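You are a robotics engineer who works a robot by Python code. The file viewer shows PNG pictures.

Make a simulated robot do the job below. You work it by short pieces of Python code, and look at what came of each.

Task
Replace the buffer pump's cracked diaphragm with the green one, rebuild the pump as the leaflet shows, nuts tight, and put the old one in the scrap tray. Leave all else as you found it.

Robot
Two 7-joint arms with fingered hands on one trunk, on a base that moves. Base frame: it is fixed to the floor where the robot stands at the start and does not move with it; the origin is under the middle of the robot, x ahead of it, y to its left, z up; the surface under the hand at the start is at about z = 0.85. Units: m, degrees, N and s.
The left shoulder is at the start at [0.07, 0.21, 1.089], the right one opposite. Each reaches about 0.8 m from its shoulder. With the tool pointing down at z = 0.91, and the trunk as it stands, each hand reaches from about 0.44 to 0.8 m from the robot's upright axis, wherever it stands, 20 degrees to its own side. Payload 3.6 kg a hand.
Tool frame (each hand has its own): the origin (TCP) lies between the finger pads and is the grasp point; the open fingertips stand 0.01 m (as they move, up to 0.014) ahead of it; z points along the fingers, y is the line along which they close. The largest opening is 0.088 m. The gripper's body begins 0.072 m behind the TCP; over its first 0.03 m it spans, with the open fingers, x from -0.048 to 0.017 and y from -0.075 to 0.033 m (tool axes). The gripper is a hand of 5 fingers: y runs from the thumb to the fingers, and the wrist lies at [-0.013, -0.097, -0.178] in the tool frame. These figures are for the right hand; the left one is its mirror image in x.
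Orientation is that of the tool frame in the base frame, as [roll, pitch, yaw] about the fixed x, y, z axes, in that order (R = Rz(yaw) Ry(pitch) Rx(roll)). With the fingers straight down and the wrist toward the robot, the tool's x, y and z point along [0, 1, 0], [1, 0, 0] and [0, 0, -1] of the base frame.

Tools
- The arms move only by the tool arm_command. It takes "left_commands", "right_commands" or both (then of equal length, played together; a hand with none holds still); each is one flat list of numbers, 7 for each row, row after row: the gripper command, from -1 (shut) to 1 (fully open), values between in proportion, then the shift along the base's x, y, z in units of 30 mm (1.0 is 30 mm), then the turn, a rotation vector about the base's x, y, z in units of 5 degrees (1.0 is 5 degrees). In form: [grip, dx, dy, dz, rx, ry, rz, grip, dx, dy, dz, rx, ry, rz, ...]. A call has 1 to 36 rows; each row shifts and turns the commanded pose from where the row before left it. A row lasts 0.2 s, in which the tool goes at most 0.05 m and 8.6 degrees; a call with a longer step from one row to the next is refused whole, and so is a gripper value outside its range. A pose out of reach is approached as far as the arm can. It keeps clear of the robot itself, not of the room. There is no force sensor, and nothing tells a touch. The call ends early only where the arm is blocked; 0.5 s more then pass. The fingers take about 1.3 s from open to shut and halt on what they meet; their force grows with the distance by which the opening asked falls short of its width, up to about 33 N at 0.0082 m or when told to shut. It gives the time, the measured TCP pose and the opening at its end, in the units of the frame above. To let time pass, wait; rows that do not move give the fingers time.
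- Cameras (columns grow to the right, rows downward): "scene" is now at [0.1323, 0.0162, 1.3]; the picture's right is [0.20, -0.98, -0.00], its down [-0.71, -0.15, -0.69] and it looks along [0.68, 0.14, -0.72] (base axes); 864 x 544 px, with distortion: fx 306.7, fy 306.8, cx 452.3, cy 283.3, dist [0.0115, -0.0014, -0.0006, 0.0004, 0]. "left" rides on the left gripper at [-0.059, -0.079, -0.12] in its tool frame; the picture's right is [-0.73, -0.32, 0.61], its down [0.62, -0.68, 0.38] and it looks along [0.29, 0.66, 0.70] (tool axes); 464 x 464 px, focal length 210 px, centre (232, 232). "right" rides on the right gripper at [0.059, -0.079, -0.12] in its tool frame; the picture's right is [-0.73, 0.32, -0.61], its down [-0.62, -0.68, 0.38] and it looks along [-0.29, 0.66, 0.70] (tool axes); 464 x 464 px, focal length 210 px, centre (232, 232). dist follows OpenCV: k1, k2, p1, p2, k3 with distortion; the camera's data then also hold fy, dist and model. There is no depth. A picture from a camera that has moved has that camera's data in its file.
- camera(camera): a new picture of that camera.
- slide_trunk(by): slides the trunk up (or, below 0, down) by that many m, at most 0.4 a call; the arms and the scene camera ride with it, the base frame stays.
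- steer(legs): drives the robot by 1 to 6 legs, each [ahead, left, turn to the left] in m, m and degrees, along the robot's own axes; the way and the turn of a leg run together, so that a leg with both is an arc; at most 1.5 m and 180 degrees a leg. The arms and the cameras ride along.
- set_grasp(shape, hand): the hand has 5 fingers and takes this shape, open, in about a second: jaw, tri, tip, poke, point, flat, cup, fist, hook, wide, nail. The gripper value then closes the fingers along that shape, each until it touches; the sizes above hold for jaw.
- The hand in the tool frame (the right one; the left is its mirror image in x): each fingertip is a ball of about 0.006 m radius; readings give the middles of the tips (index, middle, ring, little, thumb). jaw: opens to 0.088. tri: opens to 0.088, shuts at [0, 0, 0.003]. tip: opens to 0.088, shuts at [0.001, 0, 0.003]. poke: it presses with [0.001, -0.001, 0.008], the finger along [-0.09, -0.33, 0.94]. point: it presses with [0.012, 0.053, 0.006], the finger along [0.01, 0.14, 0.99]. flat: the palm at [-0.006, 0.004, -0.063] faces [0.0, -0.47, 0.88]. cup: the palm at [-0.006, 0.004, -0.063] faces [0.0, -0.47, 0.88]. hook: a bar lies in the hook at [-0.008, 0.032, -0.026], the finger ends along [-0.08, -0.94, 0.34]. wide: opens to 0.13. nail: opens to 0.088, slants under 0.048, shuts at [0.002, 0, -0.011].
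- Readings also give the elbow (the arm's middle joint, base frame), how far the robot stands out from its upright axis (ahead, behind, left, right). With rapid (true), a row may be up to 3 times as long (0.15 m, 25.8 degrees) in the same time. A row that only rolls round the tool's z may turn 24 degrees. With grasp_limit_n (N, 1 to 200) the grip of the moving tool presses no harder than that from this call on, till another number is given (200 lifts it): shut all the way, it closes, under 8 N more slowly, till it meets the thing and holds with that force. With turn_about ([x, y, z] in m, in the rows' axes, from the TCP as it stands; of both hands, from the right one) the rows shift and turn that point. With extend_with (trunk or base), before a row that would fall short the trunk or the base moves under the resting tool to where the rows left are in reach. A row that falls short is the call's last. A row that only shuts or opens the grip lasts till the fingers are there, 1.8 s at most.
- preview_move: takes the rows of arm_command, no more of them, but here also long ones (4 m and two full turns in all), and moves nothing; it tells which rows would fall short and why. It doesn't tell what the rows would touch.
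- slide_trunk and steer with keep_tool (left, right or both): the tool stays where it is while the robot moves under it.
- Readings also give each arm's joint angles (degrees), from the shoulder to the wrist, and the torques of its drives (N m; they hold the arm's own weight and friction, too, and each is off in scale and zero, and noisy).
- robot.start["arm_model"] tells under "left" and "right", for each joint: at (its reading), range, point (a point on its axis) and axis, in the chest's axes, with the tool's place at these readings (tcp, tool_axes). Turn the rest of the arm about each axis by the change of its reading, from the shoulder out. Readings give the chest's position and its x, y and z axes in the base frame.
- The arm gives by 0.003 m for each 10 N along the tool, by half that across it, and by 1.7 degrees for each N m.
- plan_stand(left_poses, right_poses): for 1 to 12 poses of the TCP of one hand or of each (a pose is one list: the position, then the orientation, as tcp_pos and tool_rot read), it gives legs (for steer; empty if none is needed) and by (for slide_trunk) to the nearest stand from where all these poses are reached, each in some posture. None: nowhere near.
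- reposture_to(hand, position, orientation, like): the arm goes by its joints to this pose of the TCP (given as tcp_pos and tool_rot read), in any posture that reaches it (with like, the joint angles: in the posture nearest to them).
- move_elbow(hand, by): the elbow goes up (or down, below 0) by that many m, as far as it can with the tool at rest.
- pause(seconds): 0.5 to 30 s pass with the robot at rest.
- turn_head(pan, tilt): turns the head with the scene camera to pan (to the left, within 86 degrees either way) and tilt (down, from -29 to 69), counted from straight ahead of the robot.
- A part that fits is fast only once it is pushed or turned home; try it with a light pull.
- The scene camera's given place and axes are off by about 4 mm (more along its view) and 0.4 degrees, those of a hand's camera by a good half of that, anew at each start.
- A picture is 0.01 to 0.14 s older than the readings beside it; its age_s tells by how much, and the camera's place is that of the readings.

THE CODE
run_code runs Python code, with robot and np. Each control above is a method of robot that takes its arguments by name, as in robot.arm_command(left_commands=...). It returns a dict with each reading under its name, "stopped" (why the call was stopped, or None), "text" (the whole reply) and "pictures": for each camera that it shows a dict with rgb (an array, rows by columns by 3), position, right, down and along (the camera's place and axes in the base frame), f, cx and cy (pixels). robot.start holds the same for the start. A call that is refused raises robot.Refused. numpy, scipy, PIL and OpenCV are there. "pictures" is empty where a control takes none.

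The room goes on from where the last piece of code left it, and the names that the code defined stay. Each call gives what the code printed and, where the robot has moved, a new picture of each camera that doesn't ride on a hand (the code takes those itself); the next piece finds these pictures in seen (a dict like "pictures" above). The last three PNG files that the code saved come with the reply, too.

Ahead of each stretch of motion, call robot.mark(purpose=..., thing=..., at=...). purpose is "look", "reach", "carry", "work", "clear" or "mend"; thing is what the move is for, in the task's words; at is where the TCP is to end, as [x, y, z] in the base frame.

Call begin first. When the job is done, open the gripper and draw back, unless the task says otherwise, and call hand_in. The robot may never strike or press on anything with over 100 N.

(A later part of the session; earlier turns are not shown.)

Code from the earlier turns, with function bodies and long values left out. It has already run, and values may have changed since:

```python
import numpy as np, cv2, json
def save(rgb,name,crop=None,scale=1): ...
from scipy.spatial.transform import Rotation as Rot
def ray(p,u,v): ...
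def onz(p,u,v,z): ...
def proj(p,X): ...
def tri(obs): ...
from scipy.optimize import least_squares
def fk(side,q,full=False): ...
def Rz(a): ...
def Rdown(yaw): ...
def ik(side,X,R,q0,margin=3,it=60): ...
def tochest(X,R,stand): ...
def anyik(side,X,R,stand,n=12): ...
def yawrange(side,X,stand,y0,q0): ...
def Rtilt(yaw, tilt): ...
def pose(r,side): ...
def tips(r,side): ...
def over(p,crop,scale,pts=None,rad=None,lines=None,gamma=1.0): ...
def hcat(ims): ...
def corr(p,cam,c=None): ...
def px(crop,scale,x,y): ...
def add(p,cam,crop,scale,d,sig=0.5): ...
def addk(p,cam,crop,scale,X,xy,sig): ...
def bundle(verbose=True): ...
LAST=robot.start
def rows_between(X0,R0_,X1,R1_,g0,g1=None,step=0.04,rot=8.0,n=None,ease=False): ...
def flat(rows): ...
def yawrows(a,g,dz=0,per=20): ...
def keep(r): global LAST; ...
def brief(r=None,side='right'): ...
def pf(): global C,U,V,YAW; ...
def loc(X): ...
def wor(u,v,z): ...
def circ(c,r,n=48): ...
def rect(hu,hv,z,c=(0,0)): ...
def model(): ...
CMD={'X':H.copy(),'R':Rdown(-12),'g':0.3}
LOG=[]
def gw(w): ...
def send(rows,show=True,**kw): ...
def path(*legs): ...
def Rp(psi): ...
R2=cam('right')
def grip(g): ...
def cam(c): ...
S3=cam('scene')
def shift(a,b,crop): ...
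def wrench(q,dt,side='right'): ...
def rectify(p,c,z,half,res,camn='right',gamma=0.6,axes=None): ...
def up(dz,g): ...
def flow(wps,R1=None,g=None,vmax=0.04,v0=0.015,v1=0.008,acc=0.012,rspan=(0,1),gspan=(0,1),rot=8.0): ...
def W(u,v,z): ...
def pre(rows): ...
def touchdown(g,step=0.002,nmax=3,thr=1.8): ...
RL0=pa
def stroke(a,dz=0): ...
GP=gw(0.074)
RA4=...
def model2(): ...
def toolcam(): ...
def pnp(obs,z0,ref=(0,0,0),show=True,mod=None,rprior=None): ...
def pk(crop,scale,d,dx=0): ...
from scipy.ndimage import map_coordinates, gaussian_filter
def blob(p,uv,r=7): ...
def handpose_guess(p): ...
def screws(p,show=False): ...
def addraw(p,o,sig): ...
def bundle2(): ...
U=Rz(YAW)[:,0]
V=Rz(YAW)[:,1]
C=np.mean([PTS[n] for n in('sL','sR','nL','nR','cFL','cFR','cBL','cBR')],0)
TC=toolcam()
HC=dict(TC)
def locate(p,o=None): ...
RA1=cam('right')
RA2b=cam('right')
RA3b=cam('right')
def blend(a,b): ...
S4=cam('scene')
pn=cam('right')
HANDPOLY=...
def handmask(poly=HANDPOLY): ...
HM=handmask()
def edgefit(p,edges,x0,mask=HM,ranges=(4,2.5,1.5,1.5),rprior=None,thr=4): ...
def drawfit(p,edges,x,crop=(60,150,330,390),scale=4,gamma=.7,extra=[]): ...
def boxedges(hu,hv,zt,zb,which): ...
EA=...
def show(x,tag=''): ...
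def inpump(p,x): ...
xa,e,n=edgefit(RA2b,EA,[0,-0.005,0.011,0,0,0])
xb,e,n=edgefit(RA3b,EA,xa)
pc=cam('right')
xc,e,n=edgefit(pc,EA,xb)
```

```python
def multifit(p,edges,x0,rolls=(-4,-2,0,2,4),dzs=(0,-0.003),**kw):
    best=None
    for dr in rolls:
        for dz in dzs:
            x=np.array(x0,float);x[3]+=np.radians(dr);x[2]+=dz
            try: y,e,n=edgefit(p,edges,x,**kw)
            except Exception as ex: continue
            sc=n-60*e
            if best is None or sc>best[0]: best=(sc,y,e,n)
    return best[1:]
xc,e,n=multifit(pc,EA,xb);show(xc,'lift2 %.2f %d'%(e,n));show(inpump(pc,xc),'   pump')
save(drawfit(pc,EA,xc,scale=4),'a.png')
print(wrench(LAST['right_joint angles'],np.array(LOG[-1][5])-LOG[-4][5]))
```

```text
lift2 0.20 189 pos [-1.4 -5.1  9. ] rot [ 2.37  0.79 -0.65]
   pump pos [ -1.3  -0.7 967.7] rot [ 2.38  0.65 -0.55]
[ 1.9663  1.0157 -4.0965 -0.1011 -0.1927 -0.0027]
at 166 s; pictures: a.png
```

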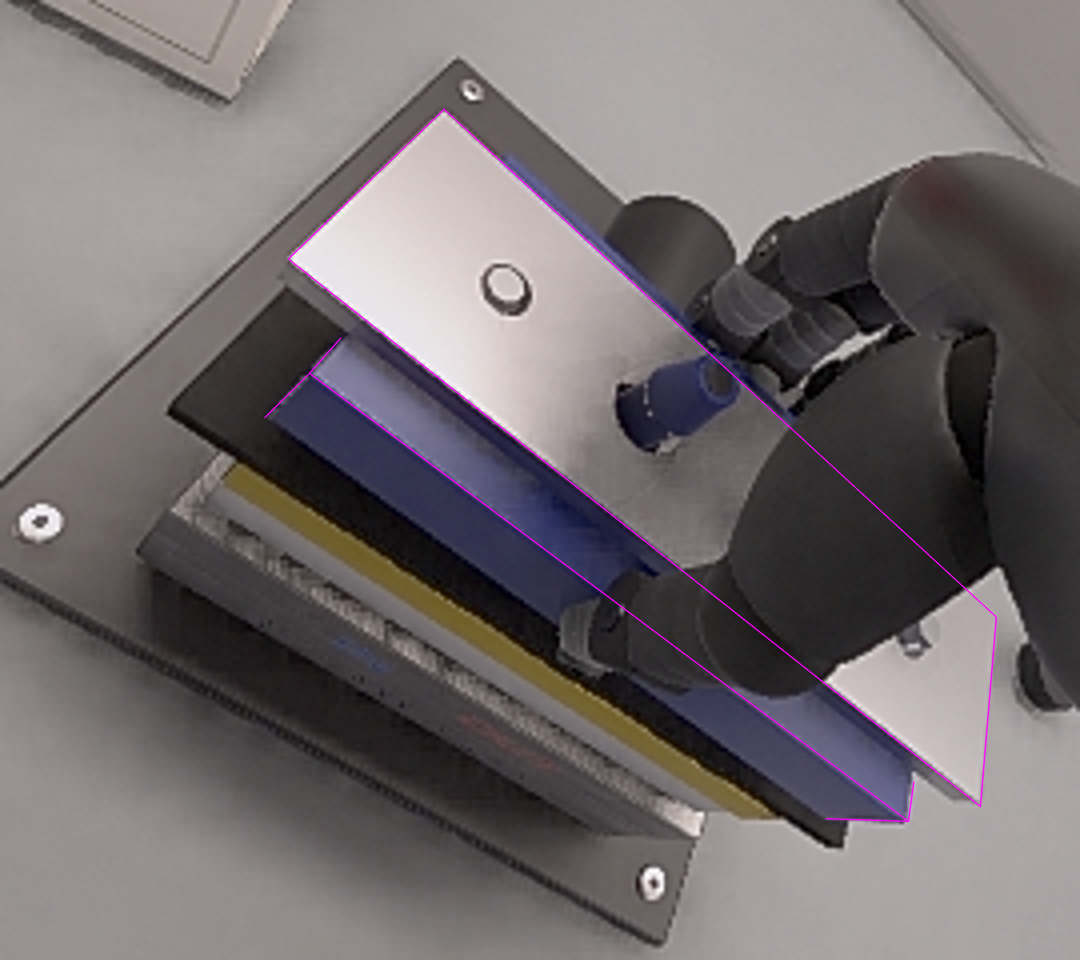

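```python
keep(robot.pause(seconds=1.0));pd=cam('right');brief();print(LAST['right_fingertips'])
xd,e,n=multifit(pd,EA,xc);show(xd,'pause %.2f %d'%(e,n));show(inpump(pd,xd),'   pump')
save(over(blend(pc,pd),(60,150,330,390),4,gamma=.6),'c.png')
```

```text
t 167.4 right [0.4838, 0.0157, 0.9598] [179.9, 0.0, 78.0] w 0.0341 q [111.1, 17.4, -126.5, 116.8, -122.4, 69.6, -58.5] tq [9.95, 0.07, 4.38, -0.54, -0.64, 0.38, 0.04]
[[0.0074, 0.0266, 0.0038], [-0.0084, 0.0283, 0.003], [-0.0232, 0.027, -0.0003], [-0.0349, 0.025, -0.0107], [-0.0001, -0.0305, 0.0025]]
pause 0.20 189 pos [-1.4 -5.1  9. ] rot [ 2.37  0.75 -0.68]
   pump pos [ -0.9  -0.6 967.4] rot [ 2.36  0.65 -0.5 ]
at 167 s; pictures: scene, c.png
```

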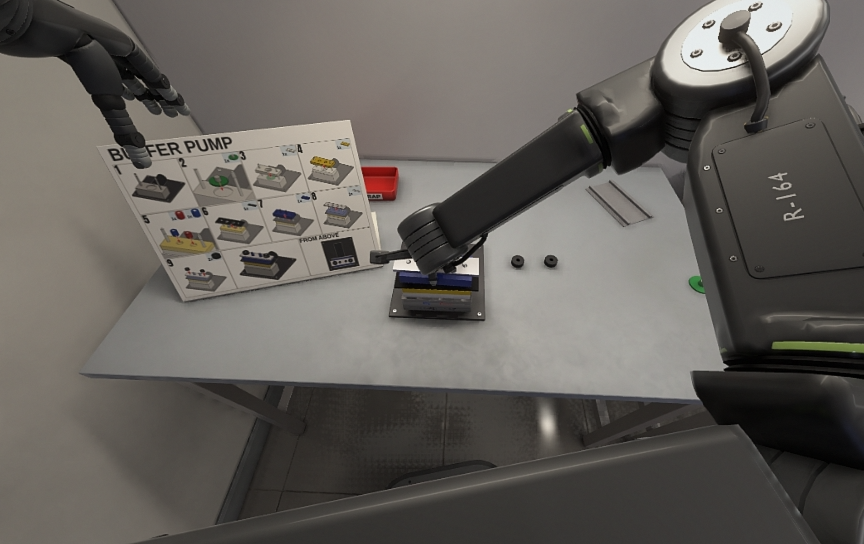

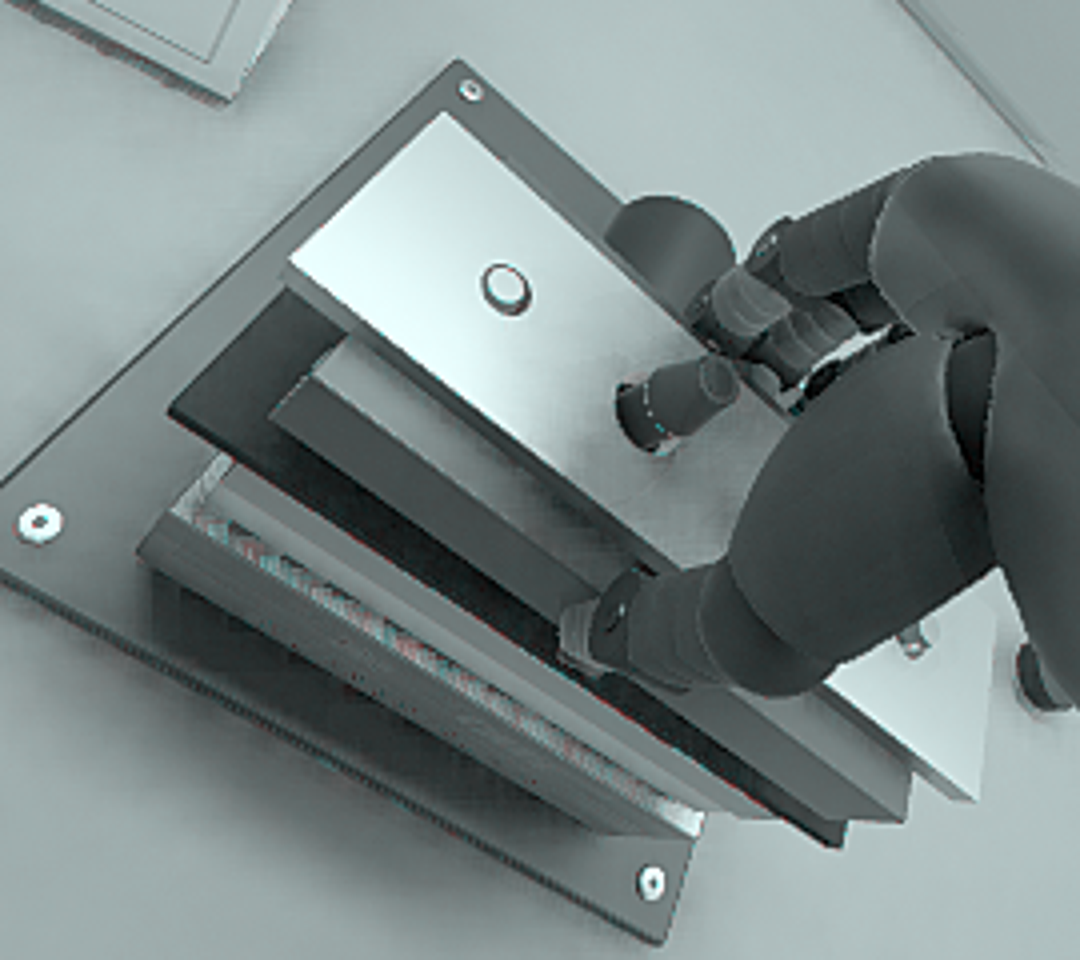

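```python
x0_,e,n=edgefit(RA1,EA,[0,-0.005,0.011,0,0,0]);show(inpump(RA1,x0_),'rest in pump %.2f'%e)
def nudge(du=0,dv=0,dz=0,ru=0,rv=0,rz=0,g=None,n=1,about=None):
    g=CMD['g'] if g is None else g
    rvec=np.radians(ru*U+rv*V+rz*np.array([0,0,1.]));d=du*U+dv*V+np.array([0,0,dz])
    if about is not None:
        a=about[0]*U+about[1]*V+np.array([0,0,about[2]]);d=d+a-Rot.from_rotvec(rvec).apply(a)
    return [[g,*(d/n/0.03),*(np.degrees(rvec)/n/5)]]*n
send(nudge(du=0.001,ru=-2.3,about=(0,-0.005,0))+up(0.004,-1)*2);pe=cam('right');print(LAST['right_fingertips'])
xe,e,n=multifit(pe,EA,xd);show(xe,'lift3 %.2f %d'%(e,n));show(inpump(pe,xe),'   pump')
save(drawfit(pe,EA,xe,scale=4),'a.png')
```

```text
rest in pump 0.11 pos [ -0.6   0.  956. ] rot [0.35 0.45 0.18]
t 168.4 loc [  2.6   3.4 967. ] psi 0.0 err [ 1.4 -1.  -1.3] [0. 0. 0.] w 0.0334 tq [10.69, 1.17, 4.0, -1.36, -1.02, 0.73, 0.05]
[[0.0074, 0.0266, 0.0038], [-0.0084, 0.0283, 0.003], [-0.0232, 0.027, -0.0003], [-0.0345, 0.0198, -0.011], [0.0001, -0.0306, 0.0029]]
lift3 0.23 183 pos [-1.  -5.2  6.5] rot [ 1.69 -0.82 -0.86]
   pump pos [ -0.1  -0.  973.5] rot [-0.58 -0.79 -0.77]
at 168 s; pictures: scene, a.png
```

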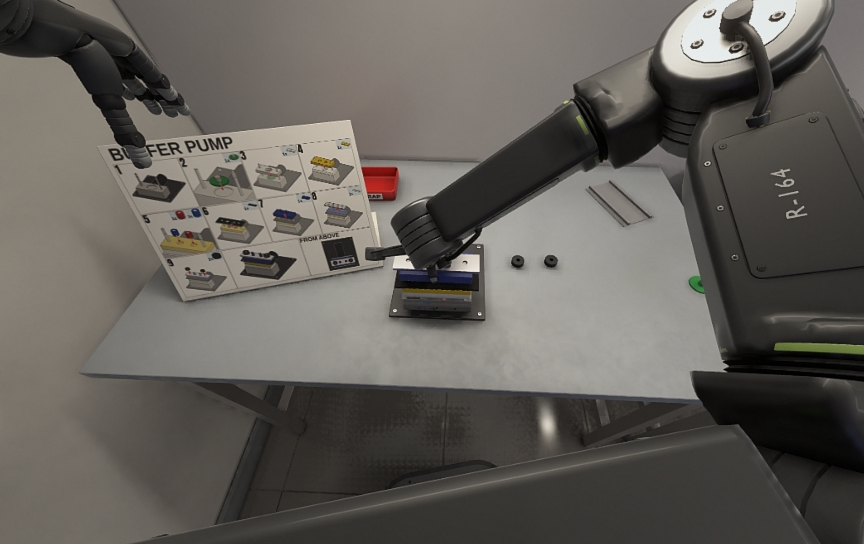

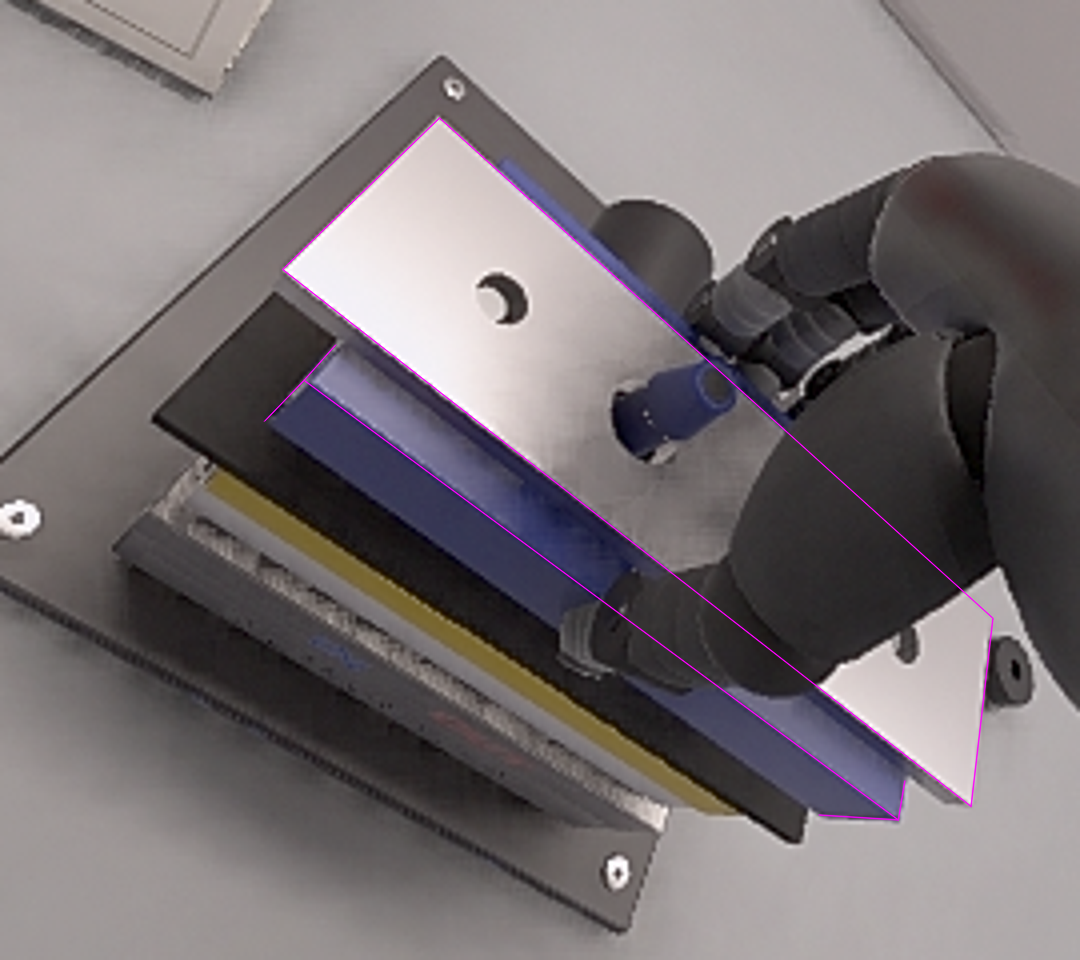

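```python
robot.mark(purpose='mend',thing='blue cover with steel strap',at=wor(0,0.004,0.95).tolist())
send(up(-0.004,-1)*2);pf_=cam('right');print(LAST['right_fingertips'])
xf,e,n=multifit(pf_,EA,xe,dzs=(0.002,0,-0.003));show(xf,'down %.2f %d'%(e,n));show(inpump(pf_,xf),'   pump')
print(wrench(LAST['right_joint angles'],np.array(LOG[-1][5])-[8.86,-0.7,3.62,-0.23,-0.63,0.31,0.03]))
save(drawfit(pf_,EA,xf,scale=4),'a.png')
save(hcat([rectify(p,C,0.9555,(0.045,0.09),0.00025,gamma=.6) for p in (R2,RL0)]),'b.png')
```

```text
t 169.4 loc [  2.5   3.7 960.8] psi 0.0 err [ 1.4 -0.6  0.5] [ 0.1 -0.1  0. ] w 0.033 tq [9.59, 1.25, 3.33, -0.48, -0.56, 0.83, 0.03]
[[0.0074, 0.0266, 0.0038], [-0.008, 0.0287, 0.0037], [-0.0232, 0.027, -0.0003], [-0.0351, 0.018, -0.011], [0.0001, -0.0306, 0.0029]]
down 0.25 165 pos [ 1.7 -5.9  3.7] rot [-0.01 -5.84 -3.68]
   pump pos [  2.5   0.  963.9] rot [-2.19 -5.97 -3.48]
[ 0.2453  2.7175 -2.2123 -0.0835 -0.0444  0.0276]
at 169 s; pictures: scene, a.png, b.png
```

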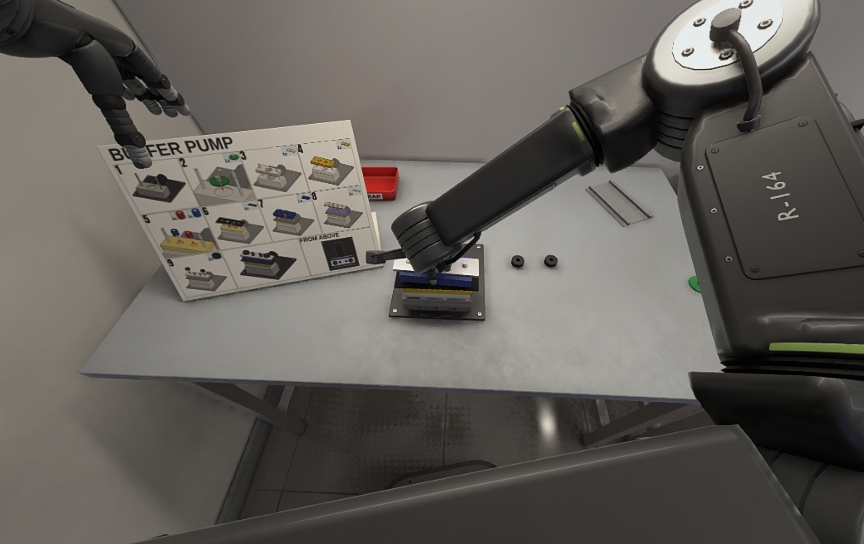

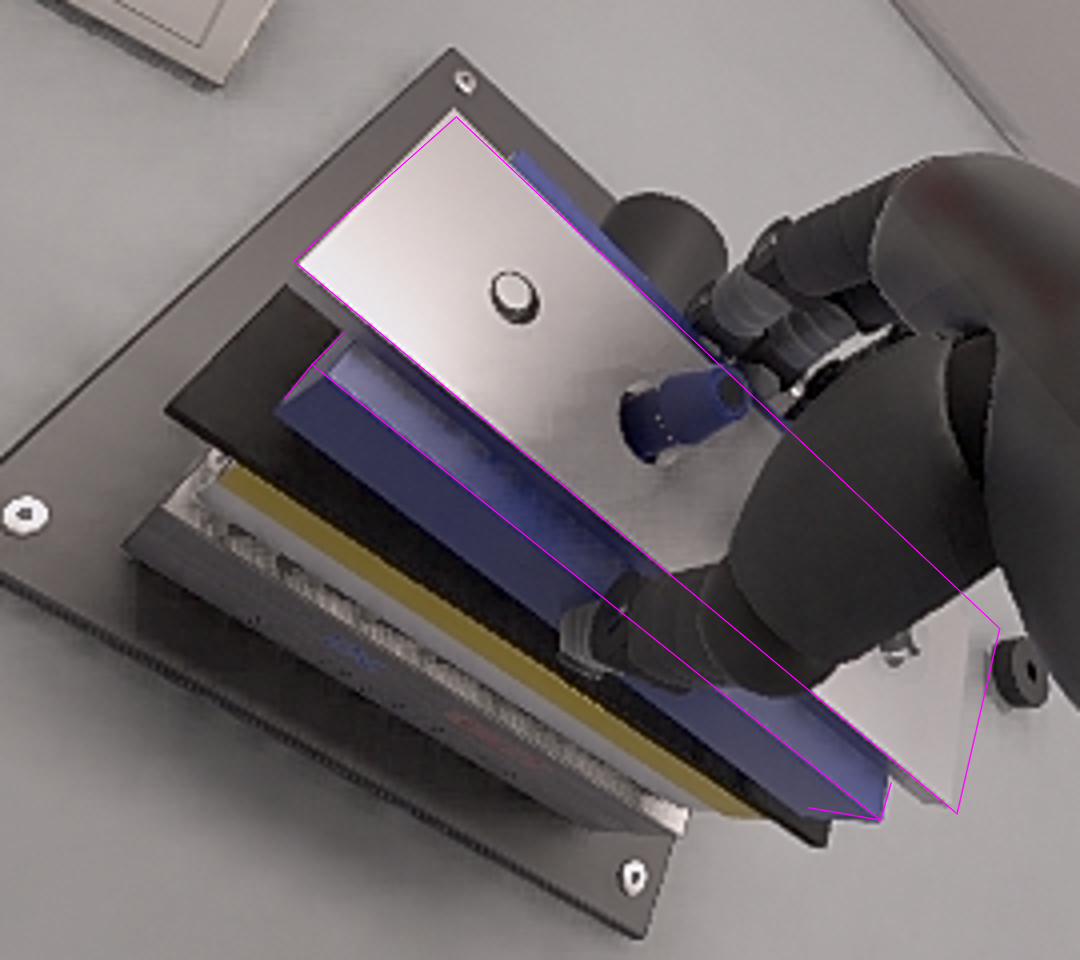

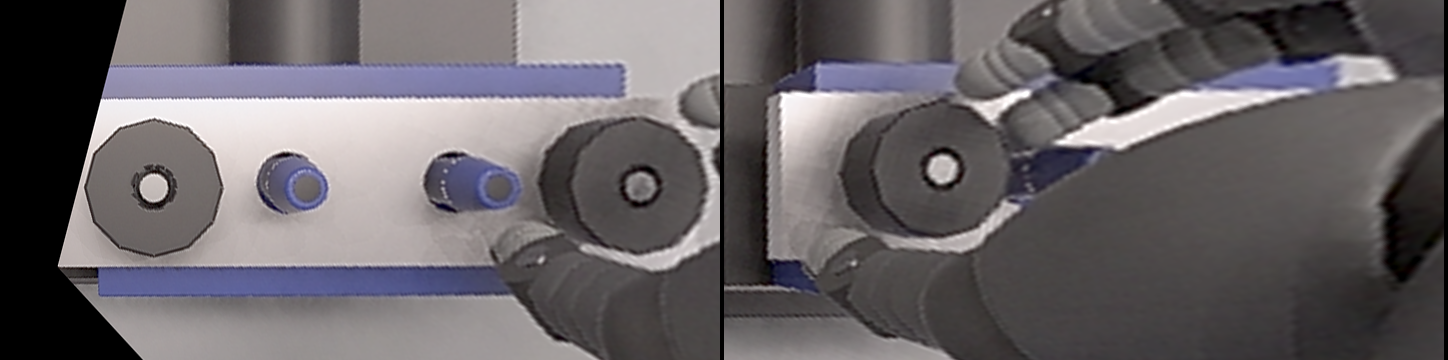

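```python
MA=dict(cFL=(-20.2,78.3,6.5),cFR=(-20.2,-78.3,6.5),cBL=(20.2,78.3,6.5),bFL=(-28.2,66.4,0),bFR=(-28.2,-66.4,0),bBL=(28.2,66.4,0),bFLb=(-28.2,66.4,-20.5),nL=(0,20,23.5))
o=pk((60,150),4,dict(cFL=(298,263),cBL=(454,108),cFR=(946,802),bFL=(327,372),bFR=(881,820),bBL=(518,150),bFLb=(275,408),nL=(732,392)))
xf=pnp(o,0,mod=MA);show(inpump(pf_,xf),'pump')
xf2,e,n=edgefit(pf_,EA,xf,ranges=(2,1.5));show(xf2,'%.2f %d'%(e,n));show(inpump(pf_,xf2),'pump')
save(hcat([over(p,(200,190,300,340),4.8,gamma=.5) for p in (RA4,RA2b,pf_)]),'a.png')
save(over(cam('scene'),(385,230,495,325),10,gamma=.55),'b.png')
```

```text
pos [-0.6 -6.2  6.6] rot [ 5.99 -0.98 -0.45] res {'cFL': [1.8, -0.6], 'cBL': [1.7, -0.8], 'cFR': [1.0, 0.3], 'bFL': [-1.2, 0.6], 'bFR': [0.1, -1.0], 'bBL': [-0.6, -0.1], 'bFLb': [-0.9, 0.6], 'nL': [-1.9, 0.7]}
pump pos [  0.3  -0.2 966.8] rot [ 3.8  -1.05 -0.33]
0.09 147 pos [-2.2 -5.7  7.1] rot [6.31 0.32 0.01]
pump pos [ -1.3   0.3 967.2] rot [4.11 0.27 0.1 ]
at 169 s; pictures: a.png, b.png
```

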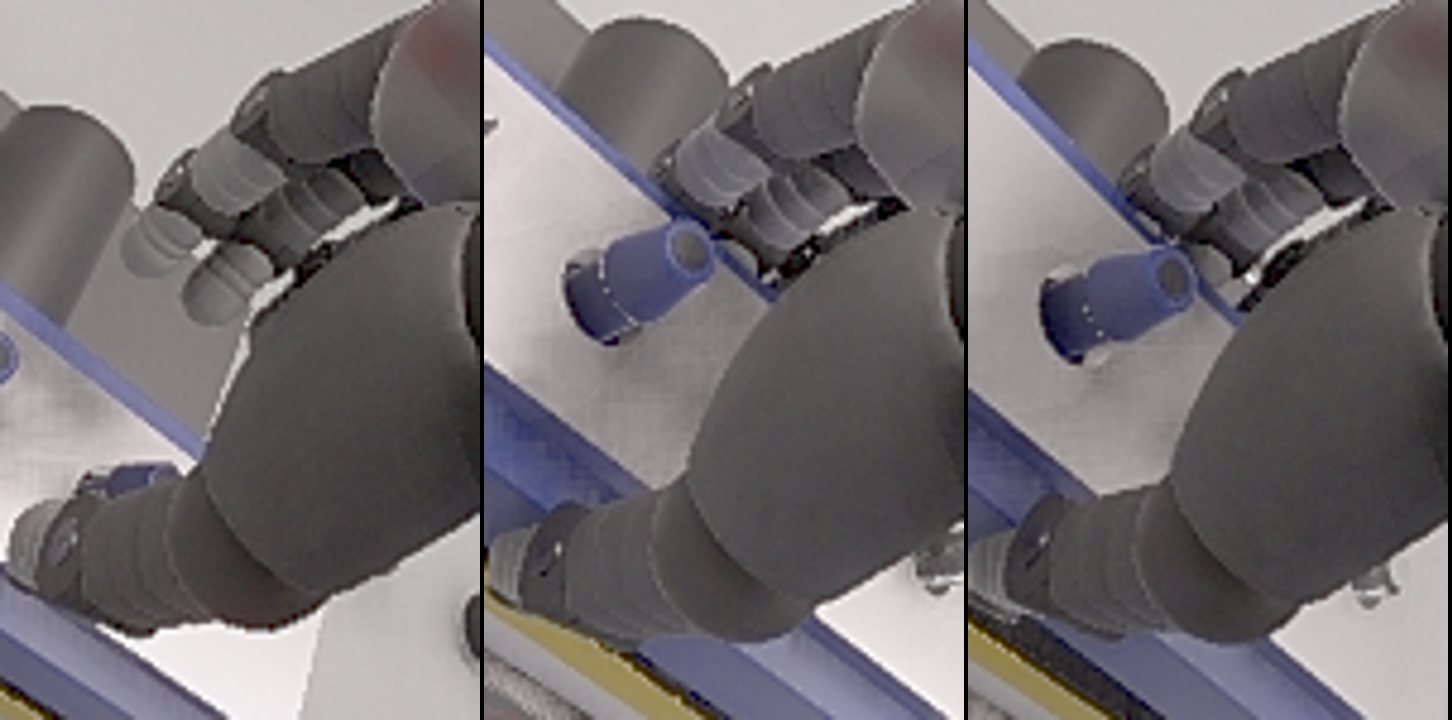

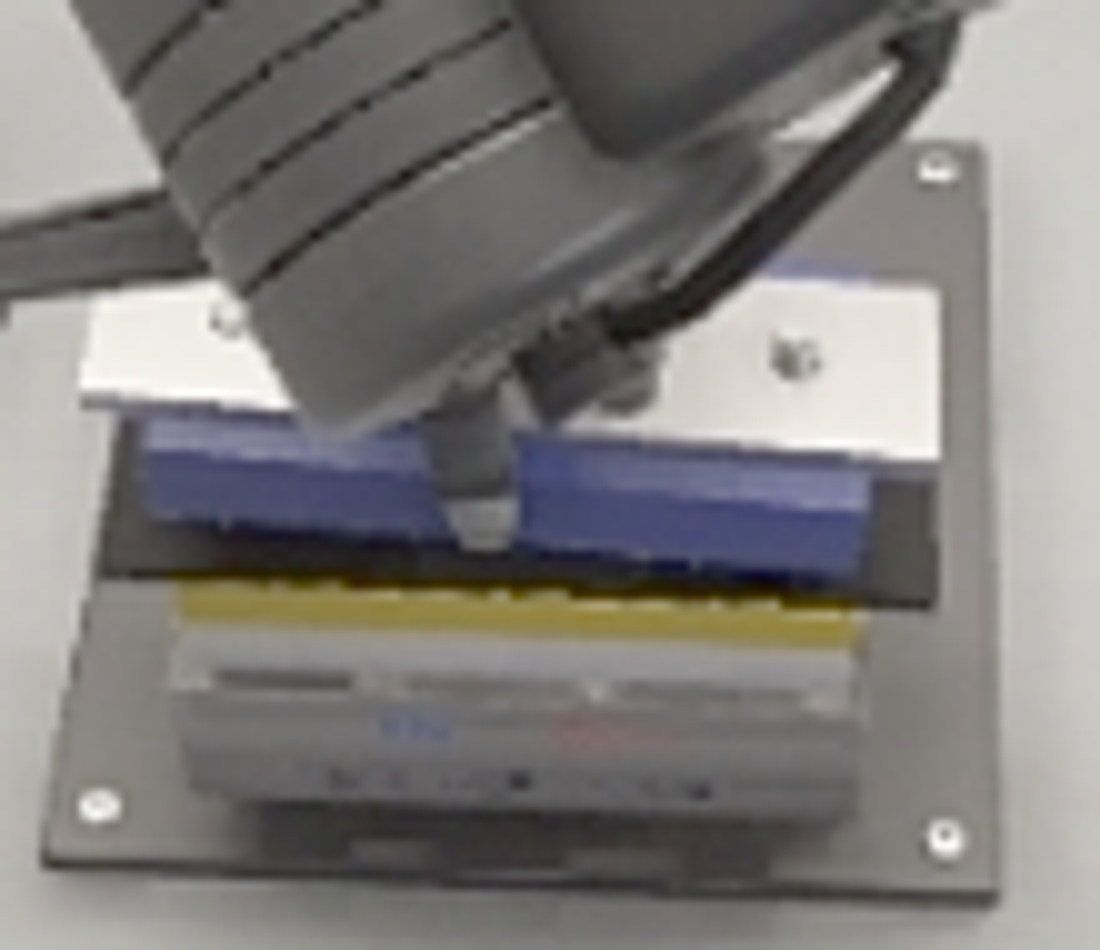

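```python
T0=np.array([8.86,-0.7,3.62,-0.23,-0.63,0.31,0.03])
xprev=np.array([-0.001,-0.0052,0.0067,0.02,0,0])
def state(tag,edges=None,**kw):
    global xprev
    edges=EA if edges is None else edges
    p=cam('right');x,e,n=multifit(p,edges,xprev,dzs=(0.003,0,-0.003),**kw);xprev=x;show(x,tag+' %.2f %d'%(e,n));show(inpump(p,x),'   pump')
    print('   F',np.round(wrench(LAST['right_joint angles'],np.array(LOG[-1][5])-T0),2),LAST['right_fingertips']);return p
send(nudge(dz=-0.011,ru=2.3,du=-0.001,n=3));xprev[3]=0;p1=state('seat')
send(nudge(dz=-0.005,n=2));p2=state('press')
save(hcat([drawfit(p,EA,xprev,scale=2.8) for p in (p1,p2)]),'a.png')
```

```text
t 170.5 loc [  2.4   4.8 955.8] psi 0.3 err [2.5 0.3 6.5] [-0.8 -0.3  0.3] w 0.0329 tq [4.56, -0.55, 0.82, 1.09, 2.08, -0.28, 0.15]
seat 0.15 162 pos [ 1.1 -5.6  5.1] rot [-4.19 -5.02 -4.63]
   pump pos [  1.6  -0.1 960.6] rot [-4.84 -5.58 -4.25]
   F [ 6.99  1.47  8.25 -0.05 -0.6   0.51] [[0.005, 0.0271, 0.0039], [-0.0095, 0.0266, 0.0042], [-0.024, 0.0264, 0.0003], [-0.0366, 0.0169, -0.0111], [0.0002, -0.03, 0.0029]]
t 171.2 loc [  1.4   4.8 954.8] psi 0.2 err [ 1.6  0.5 10.5] [-1.1 -0.4  0.2] w 0.0329 tq [1.26, -1.23, -0.79, 2.14, 3.02, -0.89, 0.25]
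press 0.11 158 pos [ 1.1 -5.4  5.4] rot [-4.75 -4.48 -4.54]
   pump pos [  1.8   0.1 959.8] rot [-5.73 -5.12 -4.26]
   F [ 8.48  0.32 15.72 -0.07 -0.67  0.7 ] [[0.006, 0.0271, 0.004], [-0.0095, 0.0266, 0.0042], [-0.024, 0.0264, 0.0003], [-0.0366, 0.0169, -0.0111], [0.0001, -0.0316, 0.0024]]
at 171 s; pictures: scene, a.png
```

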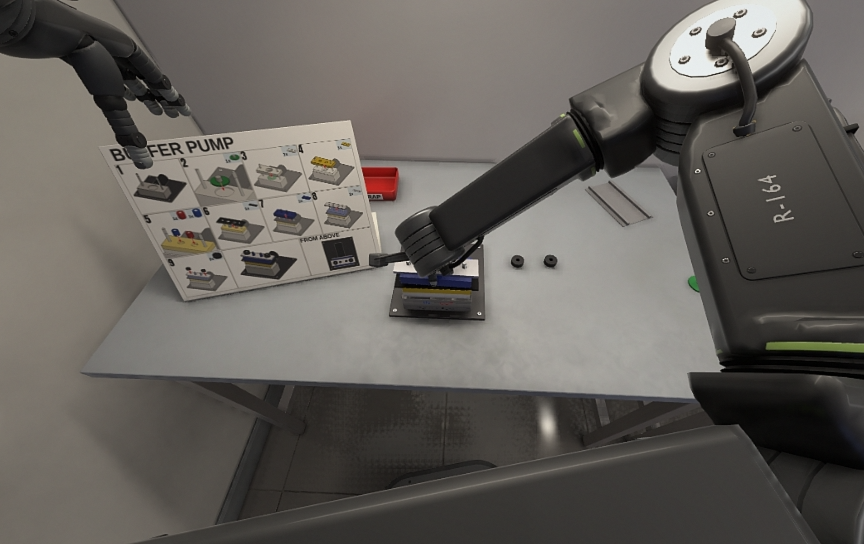

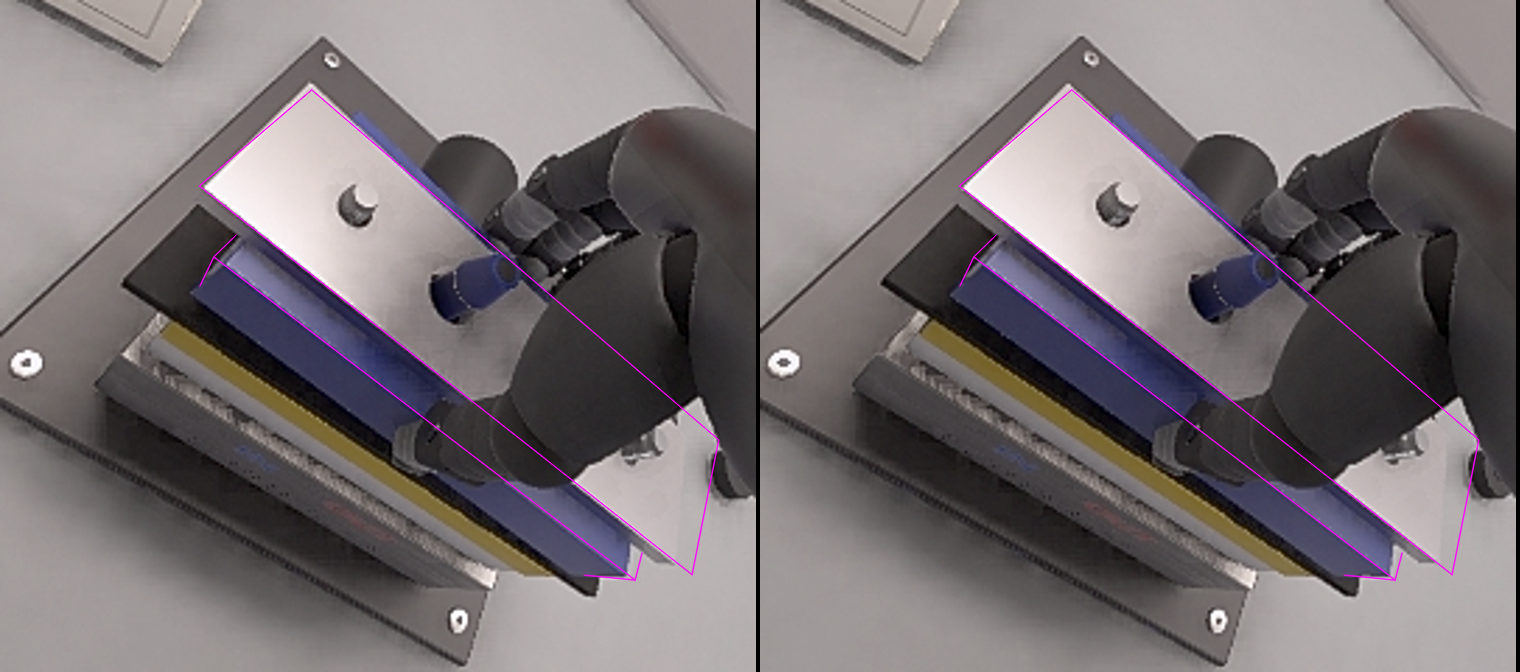

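```python
send(nudge(dz=0.009,n=2)+grip(GP));xprev=np.array([0,-0.005,0.002,0,0,0]);p3=state('released')
save(drawfit(p3,EA,xprev,scale=4),'a.png')
def onx(uv,xv):
    o,d=ray(TC,*uv);return o+d*(xv-o[0])/d[0]
for n,xy in dict(tip=(220,358),DIP=(275,275),PIP=(400,175),MCP=(610,110)).items(): print(n,onx(px((200,190),7,*xy),0.006)*1000)
save(over(S3,(425,195,515,285),11,gamma=.5),'b.png')
```

```text
t 173.1 loc [  0.4   4.  953.4] psi -0.1 err [ 0.4 -0.1  0.1] [-0.1  0.  -0.1] w 0.0712 tq [8.97, 0.26, 3.83, -0.37, -0.51, 0.23, -0.02]
released 0.24 188 pos [ 0.3 -4.4  5.1] rot [-3.18 -0.59 -0.16]
   pump pos [ -0.7   0.3 958.2] rot [-3.26 -0.61 -0.21]
   F [ 0.34  0.34 -0.57 -0.06 -0.13 -0.06] [[0.005, 0.0436, 0.0038], [-0.0094, 0.0433, 0.0029], [-0.0235, 0.0443, -0.0003], [-0.036, 0.0433, -0.0133], [-0.0005, -0.0435, 0.0024]]
tip [ 6.     26.0306 -1.0539]
DIP [ 6.     37.8951 -5.8208]
PIP [  6.      42.9875 -26.166 ]
MCP [  6.      29.2803 -59.3098]
at 173 s; pictures: scene, a.png, b.png
```

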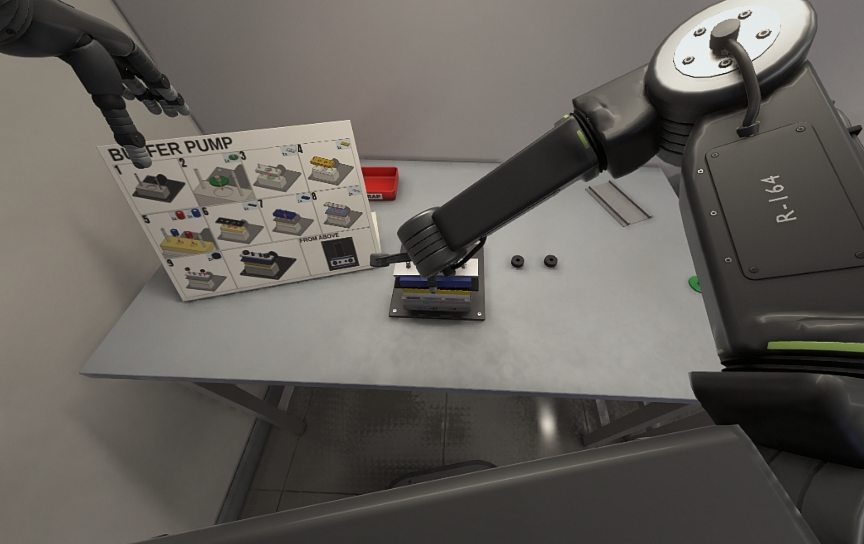

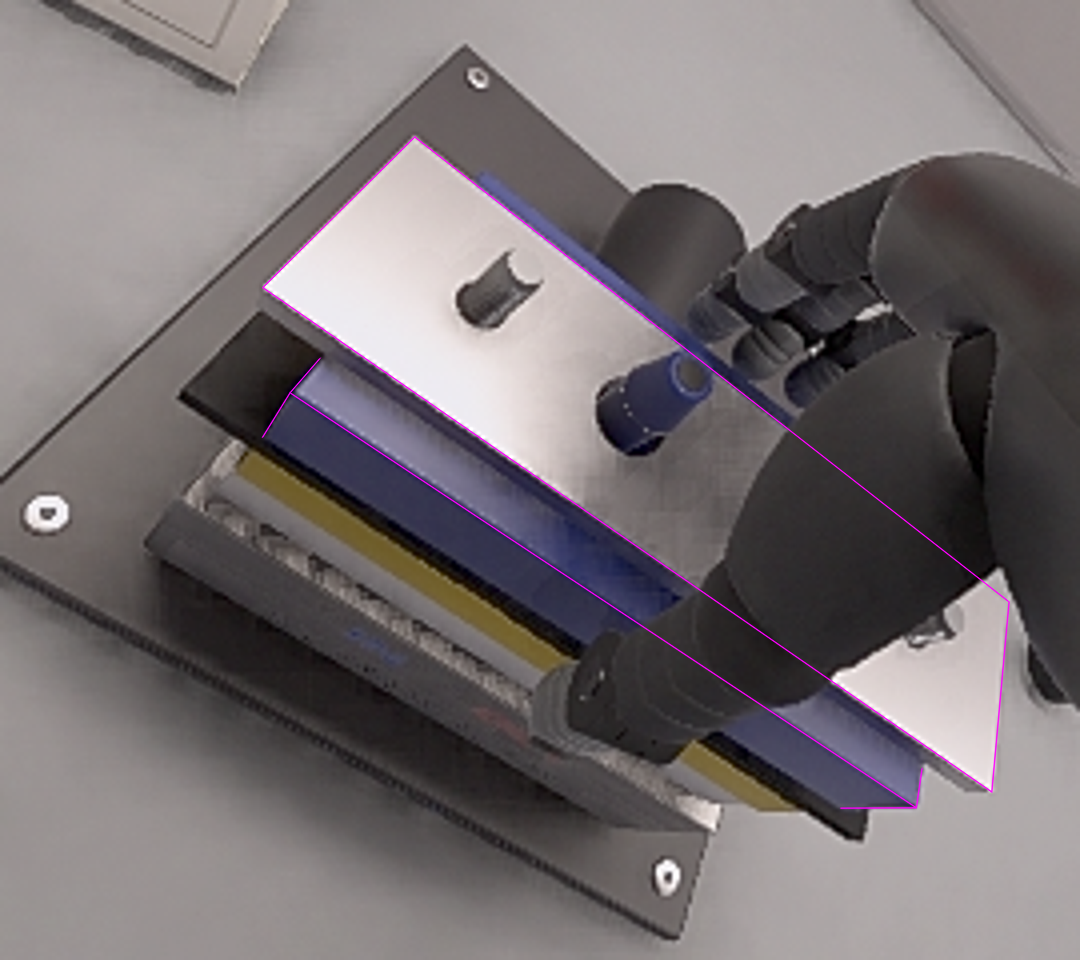

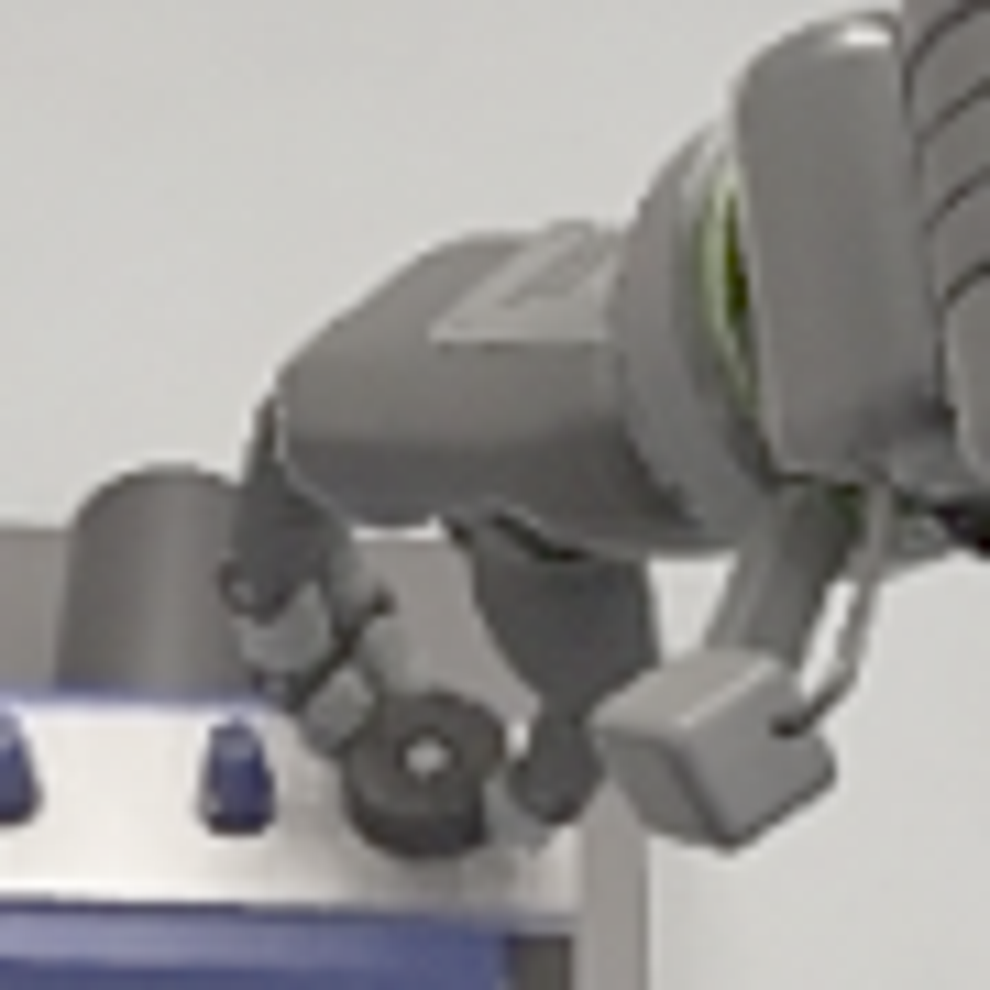

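```python
def Rr(psi=0,ru=0,rv=0): return Rot.from_rotvec(np.radians(ru*U+rv*V)).as_matrix()@Rp(psi)
robot.mark(purpose='mend',thing='blue cover with steel strap',at=wor(0,0.004,0.948).tolist())
send(pre(flow([W(0,0.004,1.0)],R1=Rr(0,-16),rspan=(0.2,1),v1=0.015)))
keep(robot.set_grasp(shape='tri',hand='right'));CMD['g']=1
send(pre(flow([W(0,0.004,0.958)],g=GP,gspan=(0,0.7))))
pa=cam('right');print(LAST['right_fingertips'],LAST['right_joint angles']);h,Rh=locate(pa);print(h*1000,np.degrees(Rot.from_matrix(Rh).as_rotvec()))
def inhand(p,xp):
    h,Rh=locate(p);return np.r_[Rh.T@(np.array(xp[:3])-h),Rot.from_matrix(Rh.T@Rot.from_rotvec(xp[3:]).as_matrix()).as_rotvec()]
xprev=inhand(pa,inpump(p3,xprev))
x,e,n=edgefit(pa,EA,xprev);show(inpump(pa,x),'%.2f %d'%(e,n))
save(drawfit(pa,EA,x,crop=(30,130,330,400),scale=4),'a.png')
save(over(cam('scene'),(370,215,495,325),9,gamma=.55),'b.png')
```

```text
t 174.3 loc [   0.9    4.4 1000. ] psi -0.1 err [1.  0.2 0. ] [-0.1  0.1 -0.1] w 0.0712 tq [9.23, 0.63, 3.25, -0.93, -0.41, 0.33, 0.01]
t 176.7 loc [  0.9   3.9 959.2] psi -0.1 err [ 0.9 -0.3  1.2] [-0.3  0.1 -0.1] w 0.0735 tq [9.01, 1.26, 2.91, -0.53, -0.5, 0.23, 0.03]
[[0.0079, 0.0417, 0.0026], [-0.007, 0.0417, 0.0034], [-0.022, -0.0063, -0.0463], [-0.0296, -0.0073, -0.0511], [-0.0002, -0.0434, 0.0026]] [114.5, 4.3, -130.5, 108.1, -108.1, 74.4, -67.3]
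[ -0.3885   4.0104 957.9805] [-16.2864   0.0188  -0.1039]
0.17 159 pos [ -0.9   0.5 958.2] rot [-3.12 -0.24 -0.11]
at 177 s; pictures: scene, a.png, b.png
```

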